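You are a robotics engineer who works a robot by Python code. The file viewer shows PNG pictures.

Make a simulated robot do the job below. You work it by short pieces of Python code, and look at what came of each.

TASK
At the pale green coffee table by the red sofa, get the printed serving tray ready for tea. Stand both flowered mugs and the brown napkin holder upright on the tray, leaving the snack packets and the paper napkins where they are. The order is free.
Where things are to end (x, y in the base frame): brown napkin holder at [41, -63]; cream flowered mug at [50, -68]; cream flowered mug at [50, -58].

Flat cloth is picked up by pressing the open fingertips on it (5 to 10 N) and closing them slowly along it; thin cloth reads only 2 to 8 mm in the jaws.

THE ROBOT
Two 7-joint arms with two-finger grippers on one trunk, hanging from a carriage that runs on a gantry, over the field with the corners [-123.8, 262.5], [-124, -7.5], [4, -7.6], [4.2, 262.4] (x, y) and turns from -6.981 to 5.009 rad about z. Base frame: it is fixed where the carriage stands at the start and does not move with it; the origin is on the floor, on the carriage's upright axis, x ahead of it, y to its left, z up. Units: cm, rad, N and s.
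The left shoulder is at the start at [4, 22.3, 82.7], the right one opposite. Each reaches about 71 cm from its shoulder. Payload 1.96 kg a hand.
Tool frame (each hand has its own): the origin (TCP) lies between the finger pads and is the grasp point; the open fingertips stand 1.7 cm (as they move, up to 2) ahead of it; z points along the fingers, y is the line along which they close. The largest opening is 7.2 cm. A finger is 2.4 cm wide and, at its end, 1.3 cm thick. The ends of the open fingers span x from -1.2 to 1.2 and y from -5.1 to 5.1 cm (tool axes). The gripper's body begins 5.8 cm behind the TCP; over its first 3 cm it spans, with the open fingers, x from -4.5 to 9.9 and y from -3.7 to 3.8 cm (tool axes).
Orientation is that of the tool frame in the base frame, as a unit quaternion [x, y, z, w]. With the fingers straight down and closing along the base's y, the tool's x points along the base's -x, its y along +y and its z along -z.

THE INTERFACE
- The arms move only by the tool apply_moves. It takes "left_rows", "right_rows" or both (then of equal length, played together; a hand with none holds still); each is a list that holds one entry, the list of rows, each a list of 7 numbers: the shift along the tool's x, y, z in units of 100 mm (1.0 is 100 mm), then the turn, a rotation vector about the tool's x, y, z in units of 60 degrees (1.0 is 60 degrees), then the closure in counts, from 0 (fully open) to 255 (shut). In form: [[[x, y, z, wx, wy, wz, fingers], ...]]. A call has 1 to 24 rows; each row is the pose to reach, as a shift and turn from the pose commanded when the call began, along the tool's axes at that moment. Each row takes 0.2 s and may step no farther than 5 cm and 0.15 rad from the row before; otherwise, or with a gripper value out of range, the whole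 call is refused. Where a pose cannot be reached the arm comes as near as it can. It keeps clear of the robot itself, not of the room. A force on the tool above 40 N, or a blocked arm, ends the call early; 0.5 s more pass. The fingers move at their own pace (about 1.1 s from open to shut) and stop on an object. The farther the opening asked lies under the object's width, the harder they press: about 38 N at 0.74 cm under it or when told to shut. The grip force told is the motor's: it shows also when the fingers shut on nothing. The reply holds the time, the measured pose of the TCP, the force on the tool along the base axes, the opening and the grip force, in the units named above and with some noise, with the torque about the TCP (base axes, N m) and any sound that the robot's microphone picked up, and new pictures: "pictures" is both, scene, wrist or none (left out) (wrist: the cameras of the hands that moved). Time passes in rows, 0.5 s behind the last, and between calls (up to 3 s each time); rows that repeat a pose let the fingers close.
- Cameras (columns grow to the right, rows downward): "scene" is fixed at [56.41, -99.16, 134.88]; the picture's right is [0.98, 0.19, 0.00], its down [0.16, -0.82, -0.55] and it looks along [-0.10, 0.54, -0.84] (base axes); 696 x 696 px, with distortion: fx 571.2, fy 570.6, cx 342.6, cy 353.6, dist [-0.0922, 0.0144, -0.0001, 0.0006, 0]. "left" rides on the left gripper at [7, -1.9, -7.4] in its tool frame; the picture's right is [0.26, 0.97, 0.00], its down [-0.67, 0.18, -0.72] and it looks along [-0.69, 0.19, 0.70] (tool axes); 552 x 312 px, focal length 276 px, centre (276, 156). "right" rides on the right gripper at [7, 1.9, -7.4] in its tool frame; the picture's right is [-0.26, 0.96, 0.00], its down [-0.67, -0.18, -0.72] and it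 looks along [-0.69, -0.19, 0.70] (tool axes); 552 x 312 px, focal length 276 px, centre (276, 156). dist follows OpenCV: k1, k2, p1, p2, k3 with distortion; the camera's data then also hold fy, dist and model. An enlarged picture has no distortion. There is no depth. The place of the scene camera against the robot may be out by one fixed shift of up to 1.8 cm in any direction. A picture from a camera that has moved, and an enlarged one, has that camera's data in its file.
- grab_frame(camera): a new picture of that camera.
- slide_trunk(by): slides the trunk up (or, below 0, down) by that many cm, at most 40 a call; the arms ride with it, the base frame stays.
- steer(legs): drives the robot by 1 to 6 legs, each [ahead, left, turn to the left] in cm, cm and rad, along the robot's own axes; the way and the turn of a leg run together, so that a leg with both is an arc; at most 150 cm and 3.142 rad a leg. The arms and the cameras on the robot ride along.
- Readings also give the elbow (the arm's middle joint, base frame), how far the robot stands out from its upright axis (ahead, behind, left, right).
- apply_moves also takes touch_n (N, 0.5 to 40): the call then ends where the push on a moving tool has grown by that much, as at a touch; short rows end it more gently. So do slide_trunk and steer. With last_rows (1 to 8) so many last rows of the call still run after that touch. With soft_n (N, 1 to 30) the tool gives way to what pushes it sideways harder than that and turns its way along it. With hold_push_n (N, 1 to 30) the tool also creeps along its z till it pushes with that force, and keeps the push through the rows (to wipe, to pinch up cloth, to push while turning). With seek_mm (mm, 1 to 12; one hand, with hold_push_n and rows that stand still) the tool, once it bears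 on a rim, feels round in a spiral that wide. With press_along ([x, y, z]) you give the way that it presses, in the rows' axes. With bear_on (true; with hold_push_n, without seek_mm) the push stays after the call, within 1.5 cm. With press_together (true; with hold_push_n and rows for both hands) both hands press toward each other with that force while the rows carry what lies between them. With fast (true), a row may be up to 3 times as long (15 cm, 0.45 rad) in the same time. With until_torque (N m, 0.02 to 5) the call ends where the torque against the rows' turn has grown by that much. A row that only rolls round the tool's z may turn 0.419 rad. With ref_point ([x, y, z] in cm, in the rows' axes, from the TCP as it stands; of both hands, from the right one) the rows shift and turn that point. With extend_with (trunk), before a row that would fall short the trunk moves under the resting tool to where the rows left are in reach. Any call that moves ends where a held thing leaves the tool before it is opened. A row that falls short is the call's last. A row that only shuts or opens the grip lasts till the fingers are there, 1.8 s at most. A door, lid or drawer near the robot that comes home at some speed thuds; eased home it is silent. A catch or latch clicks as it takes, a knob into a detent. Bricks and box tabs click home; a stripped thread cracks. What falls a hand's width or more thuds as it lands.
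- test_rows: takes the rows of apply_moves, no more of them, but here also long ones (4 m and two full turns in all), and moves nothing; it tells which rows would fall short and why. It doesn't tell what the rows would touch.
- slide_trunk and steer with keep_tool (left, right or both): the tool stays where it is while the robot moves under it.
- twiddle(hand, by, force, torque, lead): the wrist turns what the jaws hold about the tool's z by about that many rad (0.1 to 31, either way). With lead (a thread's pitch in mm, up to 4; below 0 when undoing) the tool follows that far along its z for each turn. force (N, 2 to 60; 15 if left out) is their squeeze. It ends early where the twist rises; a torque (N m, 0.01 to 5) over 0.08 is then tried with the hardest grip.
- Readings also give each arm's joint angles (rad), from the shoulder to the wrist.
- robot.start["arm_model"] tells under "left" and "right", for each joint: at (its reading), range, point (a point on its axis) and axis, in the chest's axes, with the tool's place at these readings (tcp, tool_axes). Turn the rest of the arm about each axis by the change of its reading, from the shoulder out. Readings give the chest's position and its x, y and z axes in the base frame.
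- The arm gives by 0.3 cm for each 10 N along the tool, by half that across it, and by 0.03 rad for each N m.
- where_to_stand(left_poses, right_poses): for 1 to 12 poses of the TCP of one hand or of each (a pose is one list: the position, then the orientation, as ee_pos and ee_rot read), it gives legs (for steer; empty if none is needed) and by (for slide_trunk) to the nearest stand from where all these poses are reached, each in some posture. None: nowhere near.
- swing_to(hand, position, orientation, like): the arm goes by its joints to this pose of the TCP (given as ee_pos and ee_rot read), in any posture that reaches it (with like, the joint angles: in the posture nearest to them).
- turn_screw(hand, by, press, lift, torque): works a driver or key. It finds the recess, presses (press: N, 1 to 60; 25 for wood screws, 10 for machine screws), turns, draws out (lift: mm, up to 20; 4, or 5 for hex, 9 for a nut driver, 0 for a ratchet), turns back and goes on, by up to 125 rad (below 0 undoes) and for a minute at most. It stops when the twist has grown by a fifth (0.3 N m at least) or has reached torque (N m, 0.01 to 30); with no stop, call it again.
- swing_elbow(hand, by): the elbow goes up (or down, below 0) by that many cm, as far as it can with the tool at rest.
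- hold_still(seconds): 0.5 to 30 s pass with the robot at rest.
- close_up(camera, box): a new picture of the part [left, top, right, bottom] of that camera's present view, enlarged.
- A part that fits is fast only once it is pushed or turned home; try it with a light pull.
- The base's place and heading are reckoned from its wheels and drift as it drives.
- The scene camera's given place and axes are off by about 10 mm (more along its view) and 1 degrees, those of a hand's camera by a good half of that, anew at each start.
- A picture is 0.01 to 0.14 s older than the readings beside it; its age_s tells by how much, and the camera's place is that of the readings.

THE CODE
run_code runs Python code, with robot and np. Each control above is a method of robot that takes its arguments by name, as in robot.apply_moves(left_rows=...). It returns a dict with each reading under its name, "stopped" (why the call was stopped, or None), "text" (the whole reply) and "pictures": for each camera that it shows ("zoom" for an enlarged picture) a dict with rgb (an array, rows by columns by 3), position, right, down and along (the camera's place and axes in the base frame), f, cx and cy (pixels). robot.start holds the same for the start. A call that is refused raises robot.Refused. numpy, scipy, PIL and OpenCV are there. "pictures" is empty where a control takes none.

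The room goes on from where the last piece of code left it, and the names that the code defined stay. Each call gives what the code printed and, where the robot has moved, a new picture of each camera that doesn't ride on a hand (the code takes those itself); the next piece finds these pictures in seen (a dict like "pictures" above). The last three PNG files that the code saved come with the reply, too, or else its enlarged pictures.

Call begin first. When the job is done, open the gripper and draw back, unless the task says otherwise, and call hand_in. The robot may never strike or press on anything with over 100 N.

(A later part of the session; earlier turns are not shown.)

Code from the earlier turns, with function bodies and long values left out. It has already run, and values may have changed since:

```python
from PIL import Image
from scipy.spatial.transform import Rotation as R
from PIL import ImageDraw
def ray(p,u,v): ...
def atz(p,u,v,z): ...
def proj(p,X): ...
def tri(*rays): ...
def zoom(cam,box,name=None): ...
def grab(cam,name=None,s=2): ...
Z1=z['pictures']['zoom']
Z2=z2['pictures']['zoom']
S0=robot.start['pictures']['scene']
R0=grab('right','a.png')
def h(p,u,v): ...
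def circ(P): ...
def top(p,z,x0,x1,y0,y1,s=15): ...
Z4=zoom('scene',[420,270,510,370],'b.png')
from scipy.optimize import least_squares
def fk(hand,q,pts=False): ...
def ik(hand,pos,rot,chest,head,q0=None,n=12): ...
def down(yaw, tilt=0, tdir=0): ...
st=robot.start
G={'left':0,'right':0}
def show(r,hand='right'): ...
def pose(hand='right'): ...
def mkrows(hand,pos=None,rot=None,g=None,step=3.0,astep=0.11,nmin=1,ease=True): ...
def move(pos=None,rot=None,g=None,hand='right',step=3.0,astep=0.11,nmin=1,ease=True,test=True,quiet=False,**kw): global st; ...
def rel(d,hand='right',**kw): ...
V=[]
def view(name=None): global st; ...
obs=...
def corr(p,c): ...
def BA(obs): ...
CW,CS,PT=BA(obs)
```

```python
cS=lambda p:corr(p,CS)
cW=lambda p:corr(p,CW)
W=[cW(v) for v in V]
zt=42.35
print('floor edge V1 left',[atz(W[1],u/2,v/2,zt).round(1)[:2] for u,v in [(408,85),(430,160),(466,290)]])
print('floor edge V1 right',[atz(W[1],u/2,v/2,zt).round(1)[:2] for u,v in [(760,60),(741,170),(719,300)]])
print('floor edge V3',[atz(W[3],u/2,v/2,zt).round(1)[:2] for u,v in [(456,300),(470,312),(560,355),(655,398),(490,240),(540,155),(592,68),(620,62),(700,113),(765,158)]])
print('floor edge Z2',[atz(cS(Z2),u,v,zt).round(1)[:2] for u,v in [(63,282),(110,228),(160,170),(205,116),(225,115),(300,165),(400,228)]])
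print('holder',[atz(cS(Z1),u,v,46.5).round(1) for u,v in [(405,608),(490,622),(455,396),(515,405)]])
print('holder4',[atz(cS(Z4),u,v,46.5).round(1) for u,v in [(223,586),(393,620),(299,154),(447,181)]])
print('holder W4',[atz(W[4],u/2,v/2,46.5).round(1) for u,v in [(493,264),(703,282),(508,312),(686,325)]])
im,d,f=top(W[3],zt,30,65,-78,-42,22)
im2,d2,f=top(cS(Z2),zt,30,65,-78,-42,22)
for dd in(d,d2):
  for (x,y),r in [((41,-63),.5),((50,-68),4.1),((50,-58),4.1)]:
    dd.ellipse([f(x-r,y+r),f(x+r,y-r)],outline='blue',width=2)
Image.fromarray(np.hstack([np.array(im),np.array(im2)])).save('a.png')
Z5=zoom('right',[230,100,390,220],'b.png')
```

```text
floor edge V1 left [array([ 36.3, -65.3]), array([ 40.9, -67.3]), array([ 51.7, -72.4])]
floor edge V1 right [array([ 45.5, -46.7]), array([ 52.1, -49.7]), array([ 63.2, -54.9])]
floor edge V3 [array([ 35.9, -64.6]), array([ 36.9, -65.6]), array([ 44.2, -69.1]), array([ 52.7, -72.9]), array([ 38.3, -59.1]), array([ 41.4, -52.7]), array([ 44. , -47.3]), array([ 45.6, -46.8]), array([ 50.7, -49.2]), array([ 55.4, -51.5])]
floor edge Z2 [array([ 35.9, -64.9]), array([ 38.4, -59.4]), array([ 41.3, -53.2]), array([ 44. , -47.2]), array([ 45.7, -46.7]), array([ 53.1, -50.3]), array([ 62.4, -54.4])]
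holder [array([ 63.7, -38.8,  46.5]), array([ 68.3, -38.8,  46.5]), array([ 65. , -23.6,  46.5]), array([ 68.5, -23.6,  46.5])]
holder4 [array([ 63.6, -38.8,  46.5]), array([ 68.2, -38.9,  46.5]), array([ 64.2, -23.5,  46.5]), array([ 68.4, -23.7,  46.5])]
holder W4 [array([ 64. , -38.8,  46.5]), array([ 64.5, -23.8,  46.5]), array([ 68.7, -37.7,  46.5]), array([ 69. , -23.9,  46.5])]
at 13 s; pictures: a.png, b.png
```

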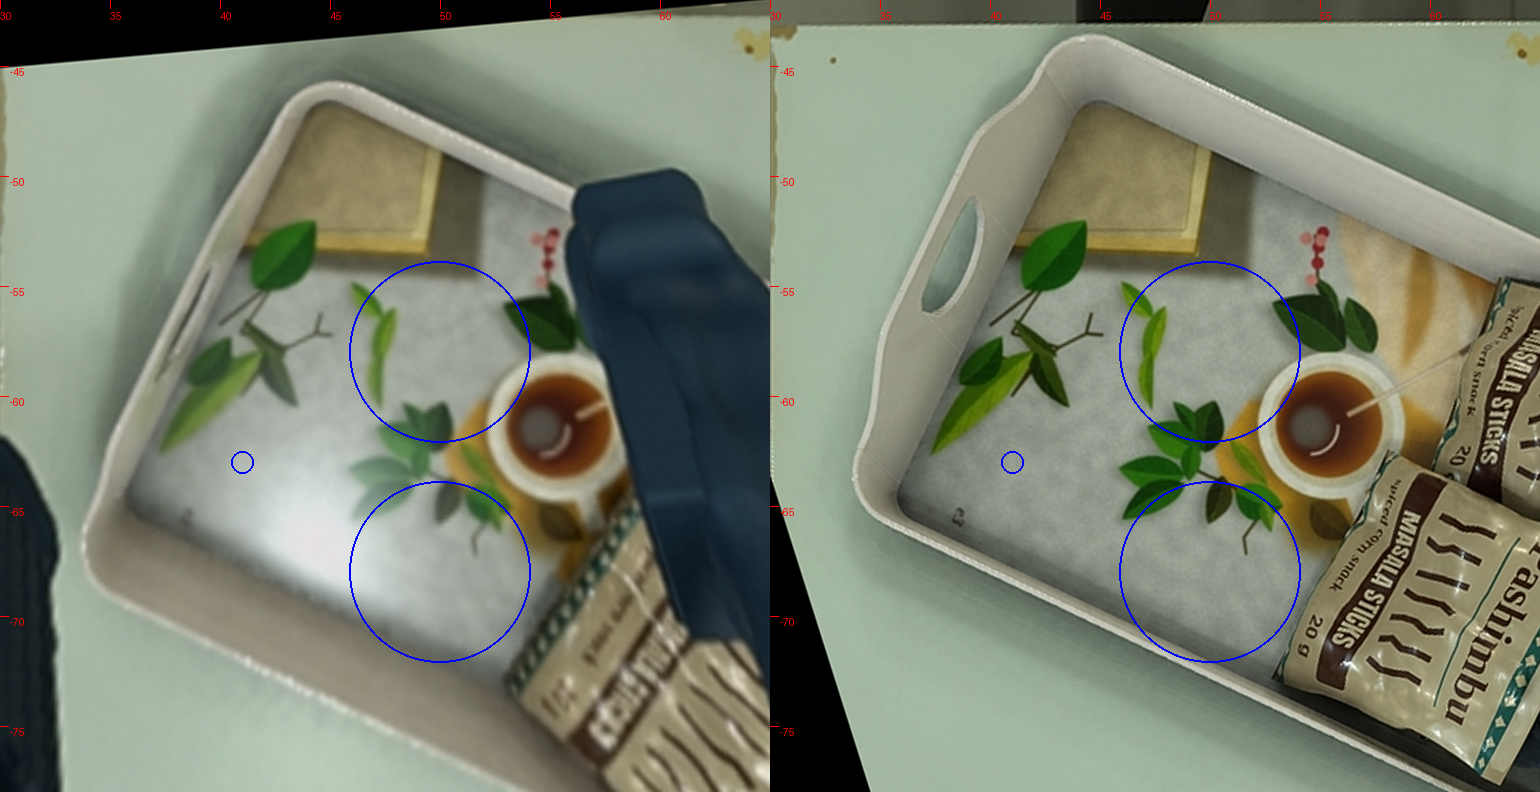

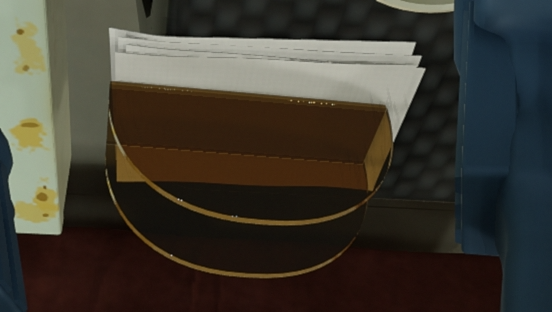

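```python
def onplane(p,u,v,P0,n):
    o,d=ray(p,u,v);return o+d*((np.array(P0)-o)@n)/(d@n)
n=np.array([np.cos(np.radians(-1.6)),np.sin(np.radians(-1.6)),0])
print('near wall',[onplane(cW(Z5),u,v,[64.05,-31,0],n).round(1) for u,v in [(112,125),(140,176),(180,201),(235,219),(280,223),(330,215),(370,192),(391,150)]])
print('far wall',[onplane(cW(Z5),u,v,[68.3,-31,0],n).round(1) for u,v in [(108,180),(130,228),(172,256),(220,272),(270,276),(320,267),(352,246)]])
poses=dict(Hp=([68.3,-31.2,52],-91.6),Hu=([68.3,-31.2,62],-91.6),Hd=([43.8,-60.3,48.4],-115),Ap=([51.3,-28,54.3],-92),Au=([51.3,-28,64],-92),Ad=([47.9,-63.9,51],40),Adu=([47.9,-63.9,64],40),Bp=([64.5,-6.3,54.3],13),Bd=([50,-53.7,51],10))
for head in (0.5,0.62,0.75):
  for cz in (72,):
    print(head,cz)
    for k,(P,yaw) in poses.items():
        o=ik('right',P,down(yaw),np.array([3.7,-7.4,cz]),head,q0=st['right_joint angles'],n=1)
        print('  ',k,round(o[0][0],2),o[0][1].round(2),fk('right',o[0][1],True)[2][3].round(0))
```

```text
near wall [array([ 63.8, -38.6,  49.8]), array([ 63.9, -37. ,  53.1]), array([ 63.9, -35.1,  54.5]), array([ 64. , -32.6,  55.3]), array([ 64.1, -30.6,  55.4]), array([ 64.1, -28.1,  54.7]), array([ 64.2, -25.9,  53.1]), array([ 64.2, -24.2,  50.1])]
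far wall [array([ 68.1, -38.7,  49.8]), array([ 68.1, -37.4,  52.9]), array([ 68.2, -35.2,  54.5]), array([ 68.2, -32.8,  55.3]), array([ 68.3, -30.3,  55.4]), array([ 68.4, -27.7,  54.6]), array([ 68.4, -25.8,  53.2])]
0.5 72
   Hp 0.0 [ 1.97  0.61  0.03  0.74  0.58 -1.1   1.01] [ 25. -37.   6.]
   Hu 0.0 [ 2.15  0.52 -0.18  0.69  0.54 -1.35  1.04] [ 24. -36.  10.]
   Hd 0.0 [ 2.95  0.98 -1.33  1.41  0.01 -0.74  1.07] [  7. -45.  12.]
   Ap 0.0 [ 2.76  0.47 -0.35  1.99  0.32 -0.58  1.4 ] [ 15. -35.  20.]
   Au 0.0 [ 2.95  0.27 -0.44  1.93  0.26 -0.9   1.41] [ 11. -30.  24.]
   Ad 0.0 [ 2.68  1.1  -1.32  0.98 -0.43 -0.98 -1.29] [  9. -47.   8.]
   Adu 0.0 [ 2.93  0.9  -1.43  0.92 -0.37 -1.3  -1.33] [  7. -44.  14.]
   Bp 0.0 [ 2.04  0.12  0.01  0.92  0.14 -1.11  0.05] [ 28. -25.   9.]
   Bd 0.0 [ 2.63  0.79 -1.12  1.47 -0.24 -0.76 -0.76] [ 13. -43.  14.]
0.62 72
   Hp 0.0 [ 2.18  0.76 -0.14  0.97  0.52 -0.99  1.04] [ 21. -40.   9.]
   Hu 0.0 [ 2.36  0.63 -0.33  0.91  0.55 -1.23  1.01] [ 20. -38.  13.]
   Hd 0.0 [ 2.95  1.02 -1.7   1.36 -0.41 -0.73  1.27] [  6. -46.  11.]
   Ap 0.0 [ 2.86  0.47 -0.6   2.08  0.24 -0.55  1.38] [ 12. -35.  21.]
   Au 0.0 [ 2.95  0.15 -0.78  2.02 -0.05 -0.88  1.47] [ 11. -28.  25.]
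   Ad 0.08 [ 2.95  1.26 -1.87  0.77 -0.9  -0.94 -0.95] [  4. -48.   6.]
   Adu 2.74 [ 2.95  0.95 -1.94  0.9  -1.1  -1.04 -0.83] [  6. -45.  13.]
   Bp 0.0 [ 2.17  0.24 -0.07  1.16  0.13 -0.99  0.04] [ 26. -29.  12.]
   Bd 0.0 [ 2.77  0.86 -1.38  1.48 -0.31 -0.74 -0.78] [ 10. -44.  14.]
0.75 72
   Hp 0.0 [ 2.42  0.89 -0.37  1.1   0.53 -0.92  1.  ] [ 16. -43.  10.]
   Hu 0.0 [ 2.57  0.74 -0.5   1.04  0.63 -1.16  0.92] [ 16. -41.  14.]
   Hd 0.0 [ 2.95  1.23 -2.21  1.15 -1.02 -0.59  1.63] [  4. -48.   7.]
   Ap 0.0 [ 2.94  0.45 -0.88  2.15  0.14 -0.52  1.33] [ 10. -35.  22.]
   Au 0.0 [ 2.95  0.11 -1.06  2.08 -0.18 -0.86  1.43] [ 10. -28.  25.]
   Ad 2.76 [ 2.95  1.36 -2.44  0.75 -1.31 -0.5  -0.68] [  3. -48.   4.]
   Adu 4.96 [ 2.95  1.06 -2.46  0.88 -1.45 -0.65 -0.68] [  4. -46.  11.]
   Bp 0.0 [ 2.31  0.36 -0.2   1.35  0.13 -0.9   0.02] [ 24. -32.  14.]
   Bd 0.0 [ 2.92  0.93 -1.7   1.44 -0.45 -0.74 -0.77] [  7. -45.  13.]
at 13 s; pictures: none, as the robot has not moved
```

```python
st=robot.steer(legs=[[3.5,-7.4,0.0],[0,0,0.515]]);show(st)
st=robot.slide_trunk(by=-10,keep_tool='right');show(st);show(st,'left')
view('a.png')
```

```text
stop None pos [61.24, -16.0, 68.27] rot [-0.421, 0.907, 0.002, -0.001] F [0.8, 0.8, -0.1] M [0.0, -0.03, 0.0] gap 7.19 0.1 q [2.374, 0.185, -0.309, 1.408, -0.148, -0.949, -0.578] elb [37.81, -20.17, 99.07] chest [3.52, -7.54, 82.75] [3.78, -7.35, 0.523]
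stop None pos [61.32, -16.08, 68.37] rot [-0.423, 0.906, 0.002, 0.0] F [0.3, 0.1, 0.4] M [-0.02, -0.03, -0.05] gap 7.19 0.1 q [2.532, 0.168, -0.33, 1.285, -0.178, -1.227, -0.548] elb [35.11, -20.96, 92.07] chest [3.47, -7.53, 72.72] [3.78, -7.34, 0.525]
stop None pos [27.51, 1.01, 63.14] rot [-0.259, 0.966, 0.0, 0.001] F [1.7, -0.6, 0.3] M [-0.03, 0.0, -0.03] gap 7.2 0.1 q [2.414, -0.082, 1.391, 1.857, 1.035, -0.724, 0.496] elb [13.55, 18.39, 91.71] chest [3.47, -7.53, 72.72] [3.78, -7.34, 0.525]
at 18 s; pictures: scene, a.png
```

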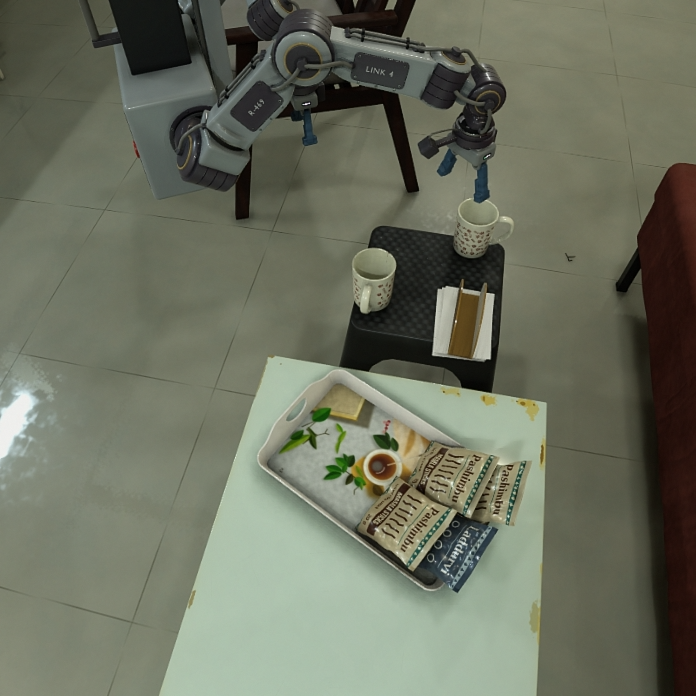

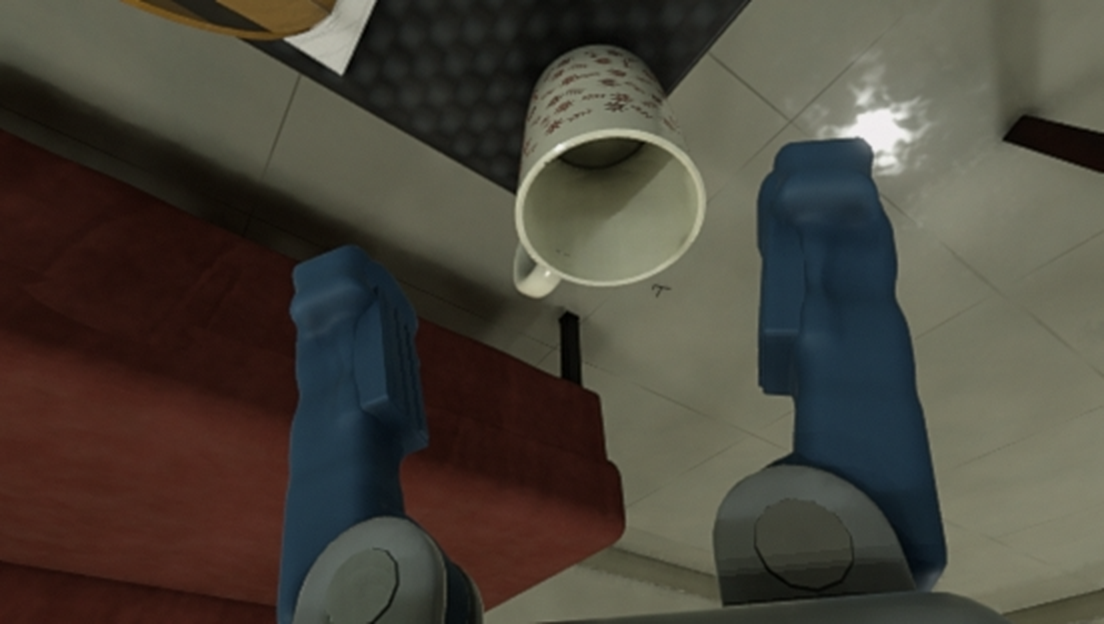

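```python
VB=cW(V[-1])
for zz in (55.5,56,56.5):
    print(zz,circ([atz(VB,u/2,v/2,zz) for u,v in [(515,210),(610,130),(706,203),(610,287),(545,152),(680,150),(545,266),(680,258)]]))
print(proj(VB,PT['floor'])*2)
move([44,-50,66],down(-40),step=3.5);view('a.png')
p=cW(V[-1])
for k in ('mark','yel','l1','l2','l3','spot','p1'):print(k,(proj(p,PT[k])*2).round(0))
```

```text
55.5 (array([66.  , -9.89]), np.float64(8.44))
56 (array([ 65.74, -10.16]), np.float64(8.24))
56.5 (array([ 65.48, -10.42]), np.float64(8.03))
[[661.08786029 290.86913128]]
stop None pos [43.87, -49.82, 66.05] rot [0.343, 0.939, 0.001, 0.0] F [-0.5, -0.3, 0.6] M [0.02, 0.0, -0.02] gap 7.19 0.1 q [2.826, 0.311, -1.48, 1.784, -0.518, -0.956, 0.176] elb [30.21, -30.42, 95.38] chest [3.47, -7.53, 72.68] [3.78, -7.34, 0.525]
mark [[340. 148.]]
yel [[600.  87.]]
l1 [[505. 157.]]
l2 [[540.   8.]]
l3 [[448. 206.]]
spot [[587. 223.]]
p1 [[734. 490.]]
at 24 s; pictures: scene, a.png
```

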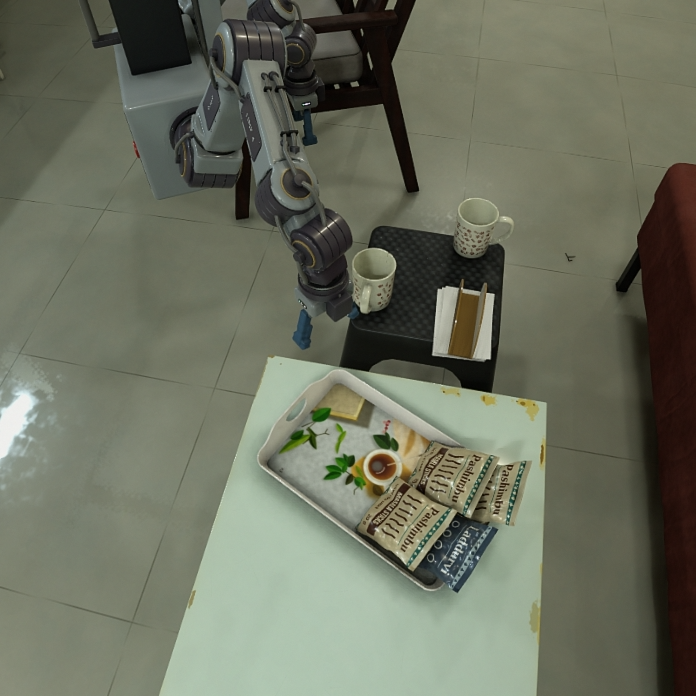

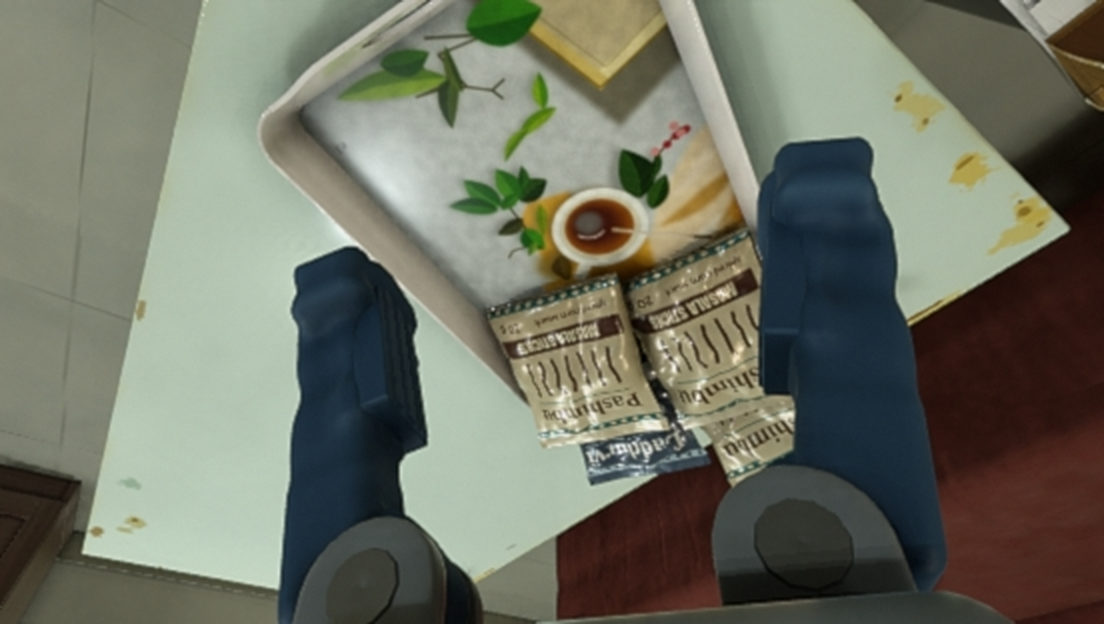

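```python
V6=cW(V[-1])
print('pk1',tri(h(V6,487,309),h(W[1],472,303),h(W[2],560,464),ray(cS(Z2),250,420)))
print('pk2',tri(h(V6,617,275),h(W[1],606,309),h(W[2],709,455),ray(cS(Z2),338,310)))
move([66.3,-22,66],down(-91.6),g=150);view('a.png');VH=cW(V[-1])
move([68.3,-31.2,60],down(-91.6));view('b.png');VH2=cW(V[-1])
Zs=zoom('scene',[400,220,560,380],'c.png')
```

```text
pk1 (array([ 53.06, -72.83,  42.38]), [0.13, 0.05, 0.22, 0.05])
pk2 (array([ 58.37, -63.11,  43.66]), [0.15, 0.16, 0.06, 0.04])
stop None pos [66.25, -21.99, 65.88] rot [0.716, 0.698, -0.003, 0.0] F [-0.1, 1.0, 1.0] M [0.02, 0.0, 0.01] gap 2.99 0.1 q [2.349, 0.335, -0.354, 0.998, -0.096, -1.302, 1.73] elb [39.25, -23.39, 87.79] chest [3.54, -7.51, 72.71] [3.78, -7.34, 0.525]
stop None pos [68.3, -31.18, 59.99] rot [0.716, 0.698, 0.001, 0.001] F [-0.4, -1.0, 0.7] M [0.01, 0.0, 0.0] gap 2.99 0.1 q [2.206, 0.543, -0.417, 0.862, -0.138, -1.236, 1.578] elb [41.8, -27.8, 83.31] chest [3.55, -7.5, 72.71] [3.78, -7.34, 0.525]
at 30 s; pictures: scene, a.png, b.png, c.png
```

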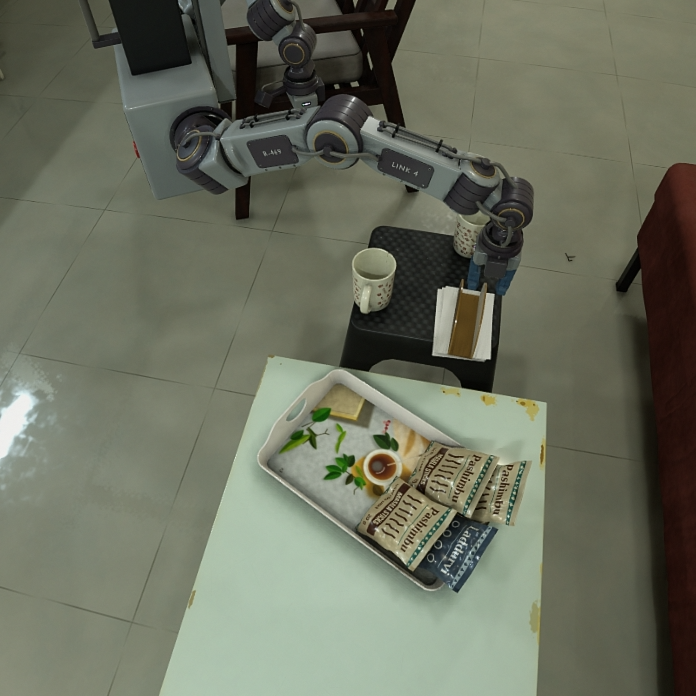

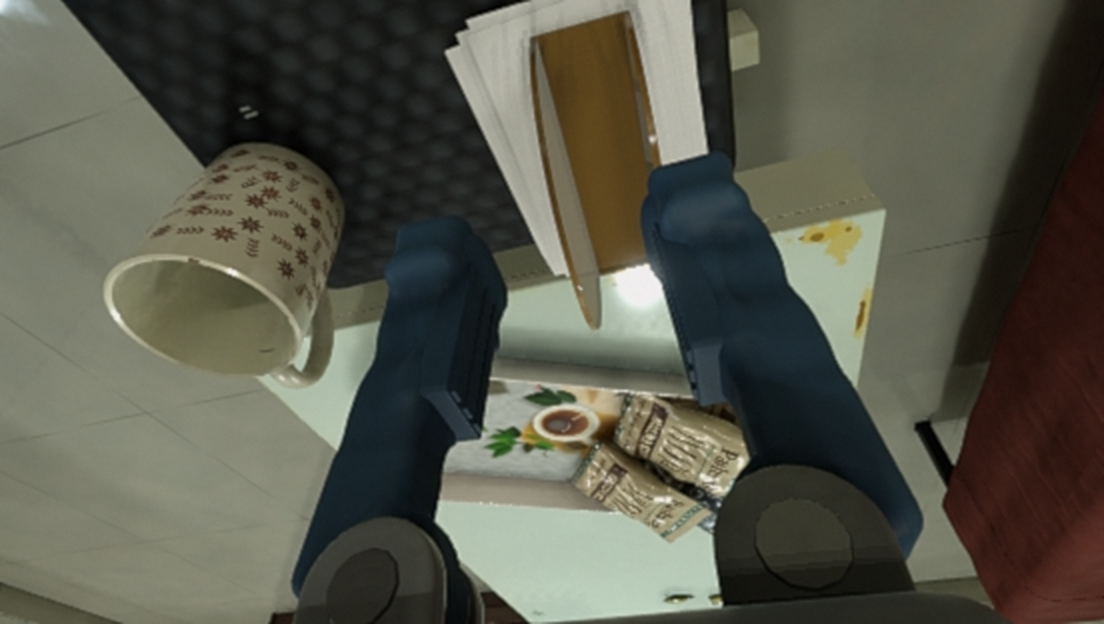

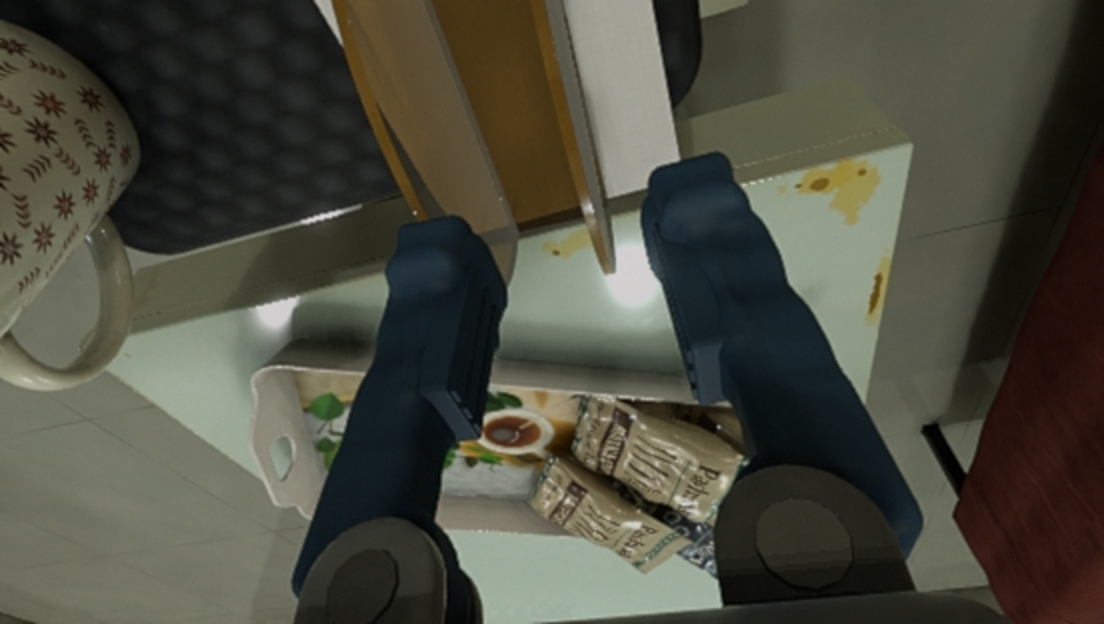

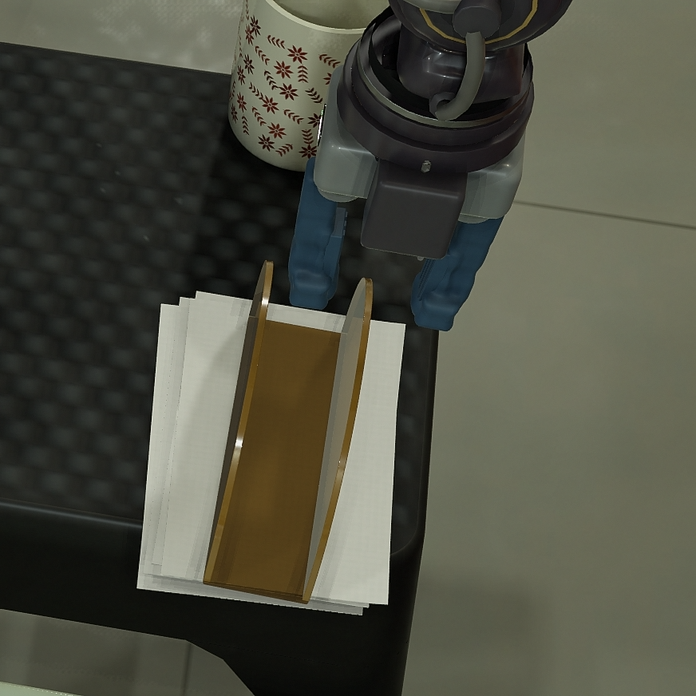

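```python
def holder_lines(c,ang,z0,L=15.1,w=4.25,H=8.9):
    a=np.radians(ang);e=np.array([np.cos(a),np.sin(a),0]);n=np.array([np.sin(a),-np.cos(a),0]);c=np.array([c[0],c[1],z0]);out=[]
    for s in(-1,1):
        t=np.linspace(0,np.pi,30)
        P=[c+s*w/2*n+e*L/2]+[c+s*w/2*n+e*L/2*np.cos(k)+[0,0,2.3+(H-2.3)*np.sin(k)] for k in t]+[c+s*w/2*n-e*L/2,c+s*w/2*n+e*L/2]
        out.append(np.array(P))
    return out
def overlay(p,lines,s=2,col='cyan'):
    im=Image.fromarray(p['rgb']);im=im.resize((im.width*s,im.height*s),Image.LANCZOS);d=ImageDraw.Draw(im)
    for P in lines:
        uv=proj(p,P)*s
        for a in uv: d.ellipse([a[0]-1.5,a[1]-1.5,a[0]+1.5,a[1]+1.5],fill=col)
    return im
L=holder_lines([66.15,-31.25],88.4,46.5)
overlay(VH,L).save('a.png');overlay(VH2,L).save('b.png')
print([atz(VH,u/2,v/2,46.7).round(2) for u,v in [(531,38),(628,11),(597,277)]])
print([atz(VH2,u/2,v/2,z).round(2) for u,v,z in [(553,0,53),(587,205,55.4),(610,270,54.6),(517,228,46.7),(580,208,46.7),(412,200,55.4)]])
```

```text
[array([ 64.4 , -23.68,  46.7 ]), array([ 68.86, -23.83,  46.7 ]), array([ 63.91, -38.87,  46.7 ])]
[array([ 68.83, -28.23,  53.  ]), array([ 68.48, -32.39,  55.4 ]), array([ 68.49, -35.45,  54.6 ]), array([ 64.08, -38.65,  46.7 ]), array([ 67.14, -38.43,  46.7 ]), array([ 64.25, -30.95,  55.4 ])]
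at 30 s; pictures: a.png, b.png
```

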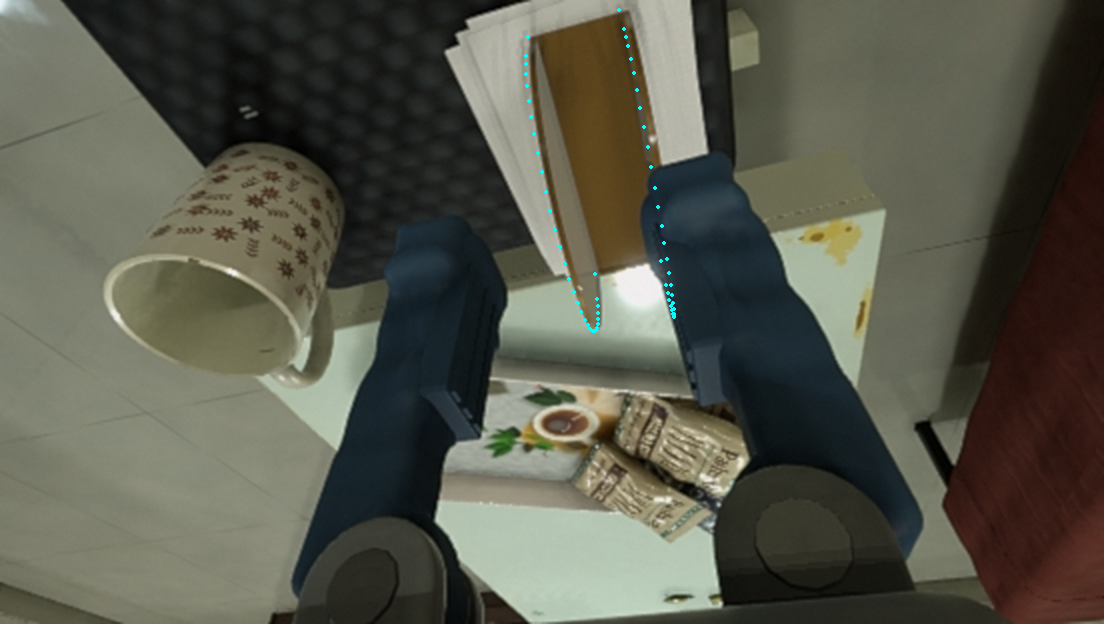

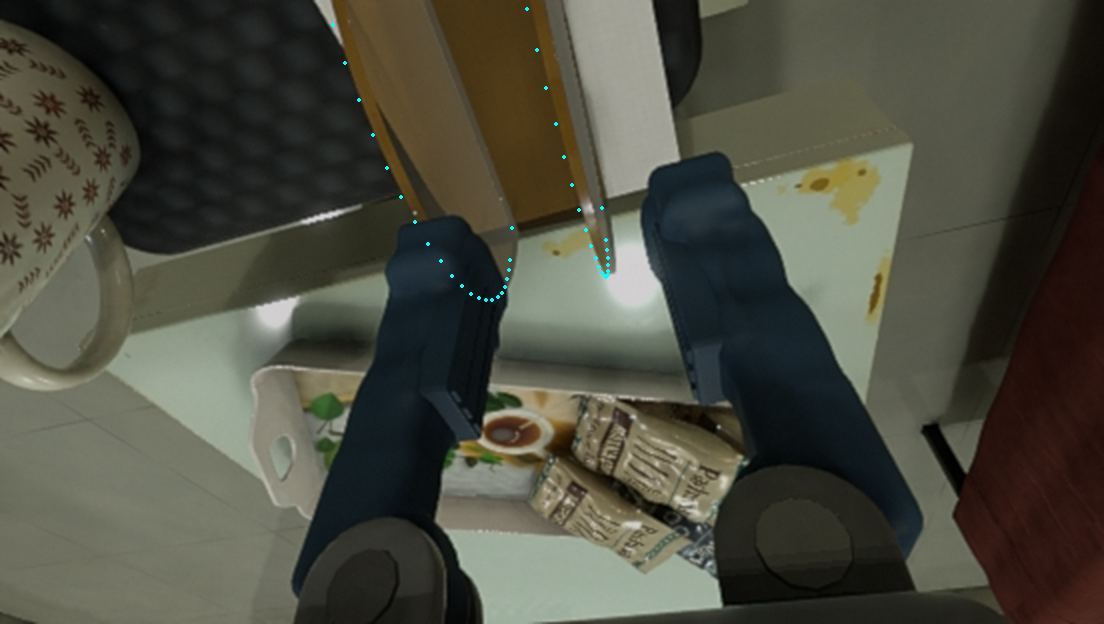

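```python
def totool(p,X): return p['tcp'][1].inv().apply(np.array(X)-p['tcp'][0])
def toolray(p,u,v):
    o,d=ray(p,u/2,v/2);return totool(p,o),p['tcp'][1].inv().apply(d)
for u,v in [(461,216),(651,172),(478,437),(697,403)]:
    o,d=toolray(VH2,u,v);print([(o+d*(x-o[0])/d[0]).round(2) for x in(1.0,-1.0)])
move([68.5,-31.25,58.5],down(-91.8),g=170,nmin=3)
move([68.5,-31.25,53.0],down(-91.8),touch_n=3,step=1.5)
view('a.png');Zs=zoom('scene',[400,220,560,380],'c.png')
```

```text
[array([ 1.  , -2.1 ,  2.01]), array([-1.  , -3.26,  5.13])]
[array([1.  , 1.8 , 2.01]), array([-1.  ,  1.95,  5.13])]
[array([ 1.  , -1.23, -3.34]), array([-1. , -2.1, -2. ])]
[array([ 1.  ,  1.67, -3.33]), array([-1.  ,  1.77, -1.99])]
stop None pos [68.52, -31.3, 58.58] rot [0.72, 0.694, 0.001, 0.002] F [-0.5, -0.2, 0.5] M [0.04, 0.02, 0.0] gap 2.35 0.1 q [2.168, 0.555, -0.398, 0.85, -0.133, -1.213, 1.581] elb [42.01, -27.93, 82.82] chest [3.56, -7.5, 72.71] [3.78, -7.34, 0.525]
stop None pos [68.66, -31.29, 52.81] rot [0.716, 0.698, 0.002, -0.003] F [0.1, 0.1, 0.4] M [0.0, 0.0, 0.02] gap 2.35 0.1 q [2.032, 0.592, -0.328, 0.836, -0.131, -1.114, 1.571] elb [42.98, -28.02, 79.64] chest [3.55, -7.5, 72.71] [3.78, -7.34, 0.525]
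at 35 s; pictures: scene, a.png, c.png
```

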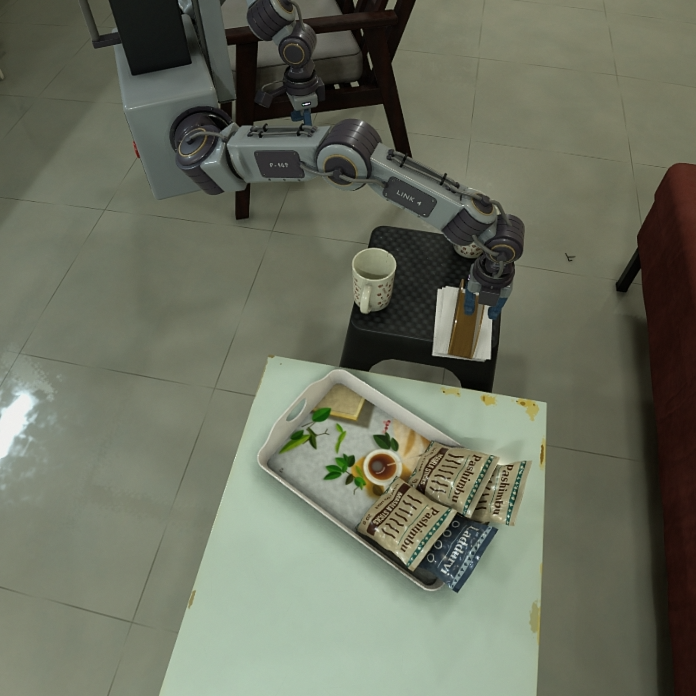

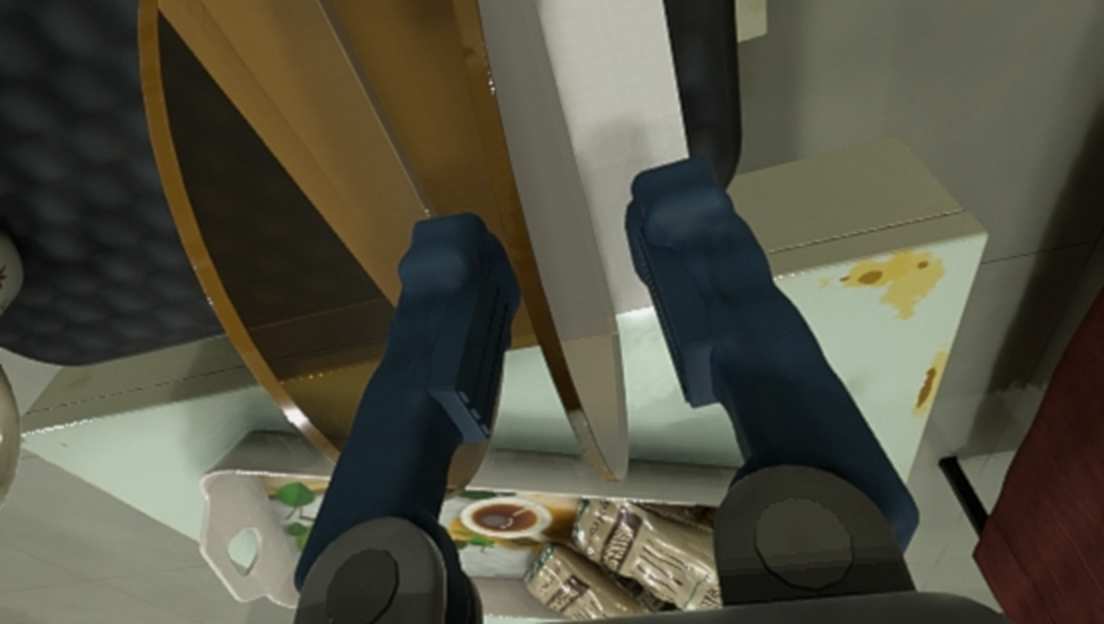

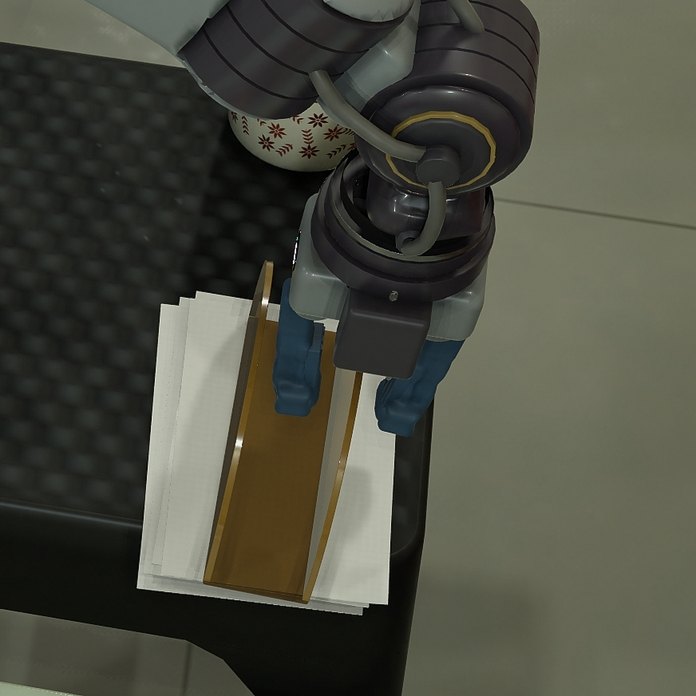

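```python
p=cW(V[-1])
print([atz(p,u/2,v/2,z).round(2) for u,v,z in [(495,130,55.1),(529,290,55.4),(563,390,55.3)]])
def grip(g,n=6,hand='right',hold=2):
    global st
    g0=G[hand];rows=[[0,0,0,0,0,0,float(a)] for a in np.linspace(g0,g,n+1)[1:]]+[[0,0,0,0,0,0,g]]*hold
    st=robot.apply_moves(**{hand+'_rows':[rows]});G[hand]=g;show(st,hand)
def nudge(d,n=4,hand='right',**kw):
    # shift in base axes from the commanded pose
    global st
    dp=pose(hand)[1].inv().apply(np.array(d,float));t=np.arange(1,n+1)/n;s=3*t**2-2*t**3 if 'touch_n' not in kw else t
    st=robot.apply_moves(**{hand+'_rows':[[list(dp*a/10)+[0,0,0,G[hand]] for a in s]]},**kw);show(st,hand)
def weigh(s=1.5):
    global st
    st=robot.hold_still(seconds=s);print('mean F',st['right_force'],'M',st['right_moment'],'pos',st['right_ee_pos'],'gap',st['right_finger_gap']);return np.array(st['right_force'])
nudge([-0.17,0,0],2)
F0=weigh()
grip(255,7)
weigh();Hpick=pose()
nudge([0,0,2.5],6)
weigh()
view('a.png');Zs=zoom('scene',[400,220,560,380],'c.png')
```

```text
[array([ 68.94, -26.64,  55.1 ]), array([ 68.68, -28.52,  55.4 ]), array([ 68.5 , -30.67,  55.3 ])]
stop None pos [68.41, -31.3, 52.98] rot [0.716, 0.698, 0.002, -0.002] F [-0.4, -0.2, -0.8] M [0.0, 0.0, -0.06] gap 2.35 0.0 q [2.049, 0.586, -0.339, 0.86, -0.131, -1.101, 1.569] elb [43.04, -28.05, 80.29] chest [3.56, -7.5, 72.71] [3.78, -7.34, 0.525]
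mean F [-0.3, -0.4, -0.1] M [-0.02, -0.03, 0.0] pos [68.4, -31.3, 52.98] gap 2.35
stop None pos [68.39, -31.3, 52.96] rot [0.716, 0.698, 0.002, -0.002] F [0.0, 0.8, 0.3] M [-0.02, -0.02, 0.02] gap 0.27 34.7 q [2.049, 0.588, -0.339, 0.86, -0.131, -1.101, 1.569] elb [43.04, -28.05, 80.29] chest [3.55, -7.5, 72.71] [3.78, -7.34, 0.525]
mean F [-0.2, -0.2, 0.3] M [0.02, -0.01, 0.0] pos [68.39, -31.3, 52.96] gap 0.27
stop None pos [68.3, -31.2, 55.48] rot [0.716, 0.698, 0.002, -0.002] F [-0.5, -0.2, -0.6] M [0.0, 0.0, -0.01] gap 0.27 34.7 q [2.114, 0.571, -0.365, 0.873, -0.119, -1.145, 1.56] elb [42.63, -27.92, 81.51] chest [3.55, -7.5, 72.71] [3.78, -7.34, 0.525]
mean F [0.1, 0.3, -0.7] M [-0.02, -0.03, -0.03] pos [68.29, -31.19, 55.49] gap 0.27
at 44 s; pictures: scene, a.png, c.png
```

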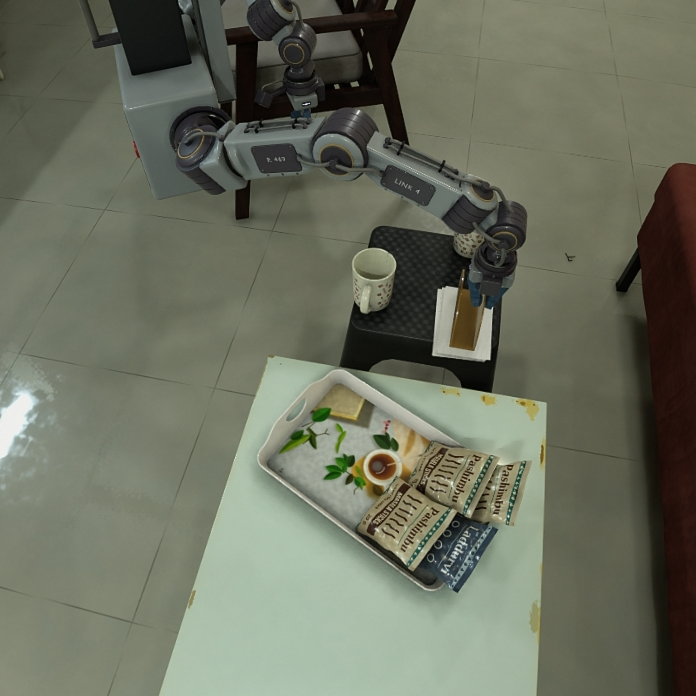

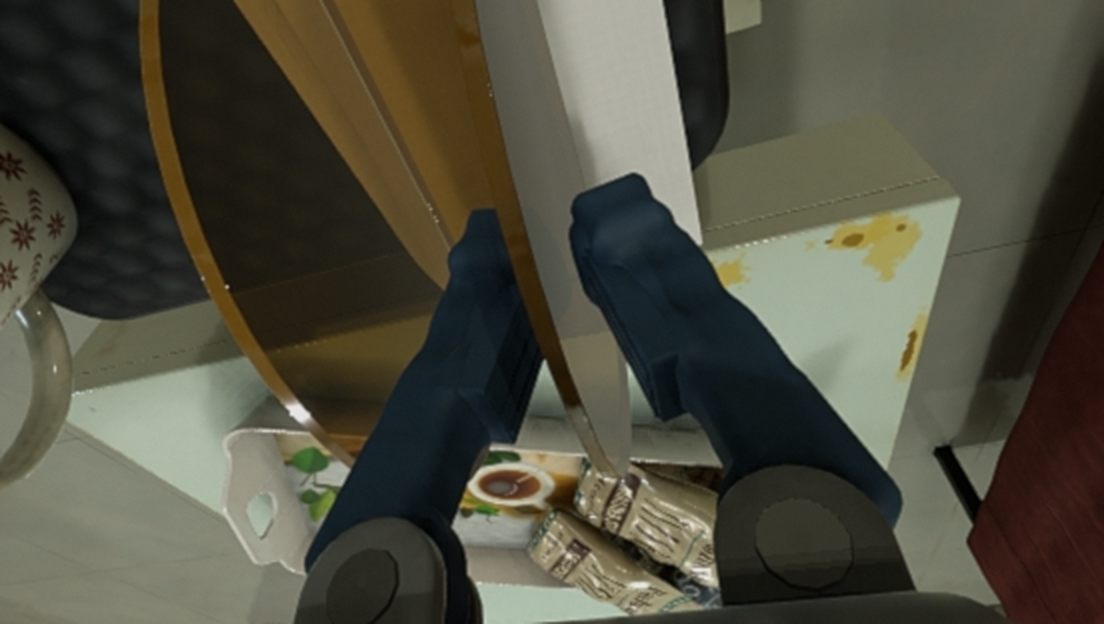

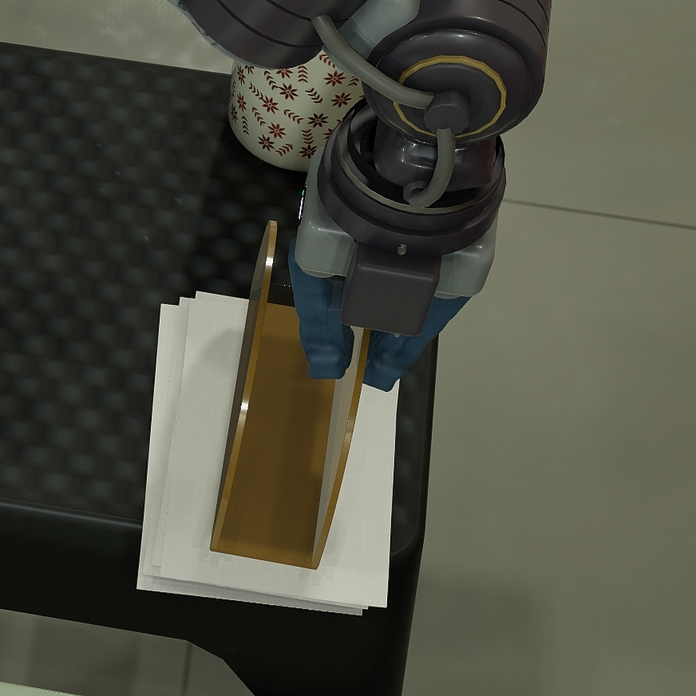

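```python
O=np.array([35.7,-65.0]);eu=np.array([np.cos(np.radians(-24.8)),np.sin(np.radians(-24.8))]);ev=np.array([-eu[1],eu[0]])
uv2=lambda u,v:O+u*eu+v*ev
touv=lambda P:np.array([(np.array(P)[:2]-O)@eu,(np.array(P)[:2]-O)@ev]).round(2)
move([68.2,-31.3,63],down(-91.5),step=2.5)
T=uv2(5.45,8.1);print(T)
move([T[0],T[1],62],down(-114.7),step=2.8)
move([T[0],T[1],54.5],down(-114.7),step=1.5,touch_n=2.5)
view('a.png');Zs=zoom('scene',[230,330,410,510],'c.png')
```

```text
stop None pos [68.33, -31.23, 63.01] rot [0.716, 0.698, -0.001, -0.004] F [0.4, -0.7, -0.2] M [-0.02, -0.03, 0.01] gap 0.27 34.8 q [2.239, 0.541, -0.407, 0.803, -0.087, -1.333, 1.539] elb [41.36, -28.13, 83.8] chest [3.55, -7.5, 72.71] [3.78, -7.34, 0.525]
[ 44.04494913 -59.93301627]
stop None pos [43.93, -59.92, 61.89] rot [0.842, 0.539, 0.001, 0.003] F [0.1, -1.0, -0.6] M [0.0, 0.0, 0.0] gap 0.27 35.0 q [2.909, 0.689, -1.552, 1.401, -0.417, -1.002, 1.326] elb [31.04, -39.14, 90.72] chest [3.55, -7.49, 72.74] [3.78, -7.34, 0.525]
stop None pos [44.15, -59.98, 54.5] rot [0.842, 0.539, 0.001, 0.003] F [-0.7, -0.8, 0.3] M [-0.01, -0.01, 0.0] gap 0.27 34.6 q [2.758, 0.831, -1.518, 1.421, -0.51, -0.803, 1.374] elb [33.77, -40.22, 87.04] chest [3.55, -7.49, 72.68] [3.78, -7.34, 0.525]
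at 55 s; pictures: scene, a.png, c.png
```

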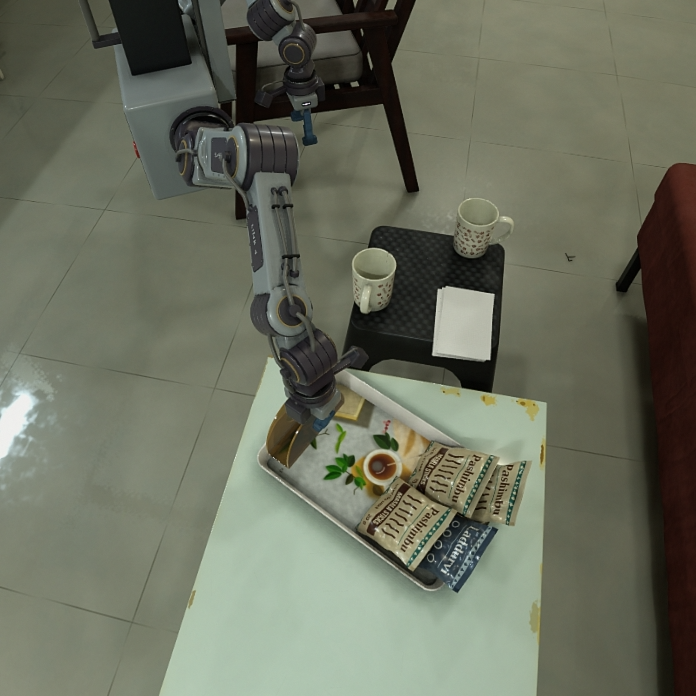

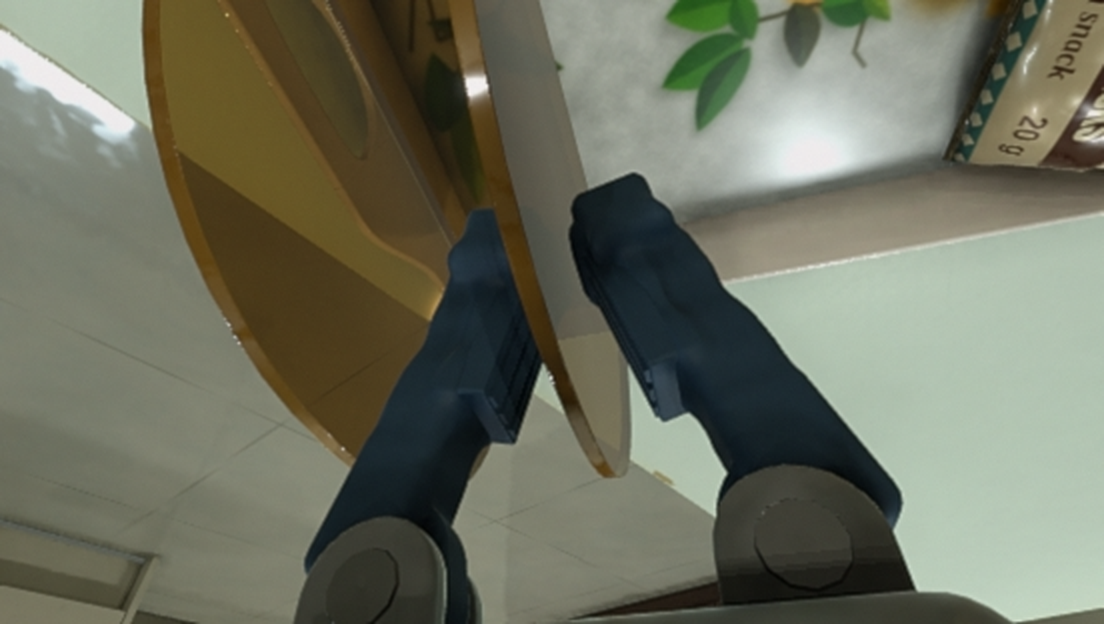

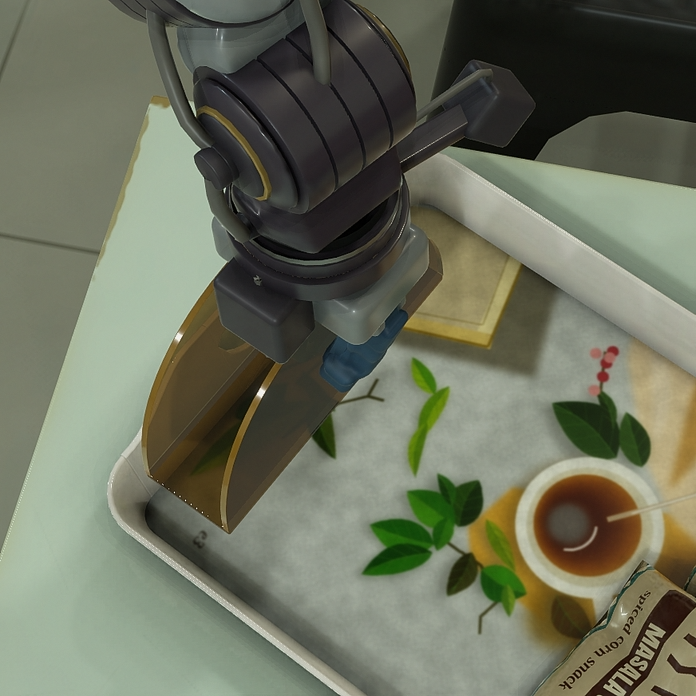

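```python
p=cW(V[-1]);zb=pose()[0][2]-6.45
print('corners',[touv(atz(cS(Zs),u,v,zb)) for u,v in [(148,477),(228,535),(443,275)]])
print('floor edge wrist',[touv(atz(p,u/2,v/2,42.35)) for u,v in [(690,218),(800,193),(940,162)]])
print('l3',touv(atz(p,663/2,87/2,42.35)),touv(PT['l3']))
print('tcp',touv(pose()[0]))
```

```text
corners [array([1.08, 0.2 ]), array([5.49, 0.22]), array([ 5.41, 15.51])]
floor edge wrist [array([ 9.03, -0.2 ]), array([13.58, -0.14]), array([18.92, -0.12])]
l3 [8.59 5.84] [9.66 3.8 ]
tcp [5.56 8.09]
at 55 s; pictures: none, as the robot has not moved
```

```python
T=uv2(5.45,8.1)
move([T[0],T[1],50.2],down(-114.7),step=1.2,touch_n=2.5)
weigh()
nudge([0,0,-2.0],20,touch_n=2.0)
weigh()
view('a.png');Zs=zoom('scene',[230,330,410,510],'c.png')
```

```text
stop None pos [44.02, -59.81, 50.23] rot [0.842, 0.54, -0.003, -0.003] F [-0.4, 0.5, -1.0] M [0.01, 0.0, -0.01] gap 0.27 34.7 q [2.691, 0.927, -1.442, 1.401, -0.468, -0.73, 1.358] elb [34.78, -41.32, 84.59] chest [3.55, -7.49, 72.68] [3.78, -7.34, 0.525]
mean F [-0.2, -0.4, -0.7] M [-0.04, -0.01, -0.02] pos [44.03, -59.8, 50.22] gap 0.27
stop stopped in row 18 (right hand): the force on the tool changed by as much as was asked; the commanded pose now lies on the row's line, as far along as the tool got pos [43.82, -60.03, 48.88] rot [0.842, 0.54, -0.002, -0.003] F [-1.1, 1.0, 0.0] M [0.07, -0.07, 0.02] gap 0.27 34.5 q [2.676, 0.963, -1.421, 1.386, -0.456, -0.71, 1.349] elb [34.91, -42.1, 83.85] chest [3.56, -7.51, 72.67] [3.78, -7.34, 0.525]
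mean F [1.5, -0.1, 0.2] M [0.05, -0.07, 0.04] pos [43.79, -60.03, 48.81] gap 0.27
at 65 s; pictures: scene, a.png, c.png
```

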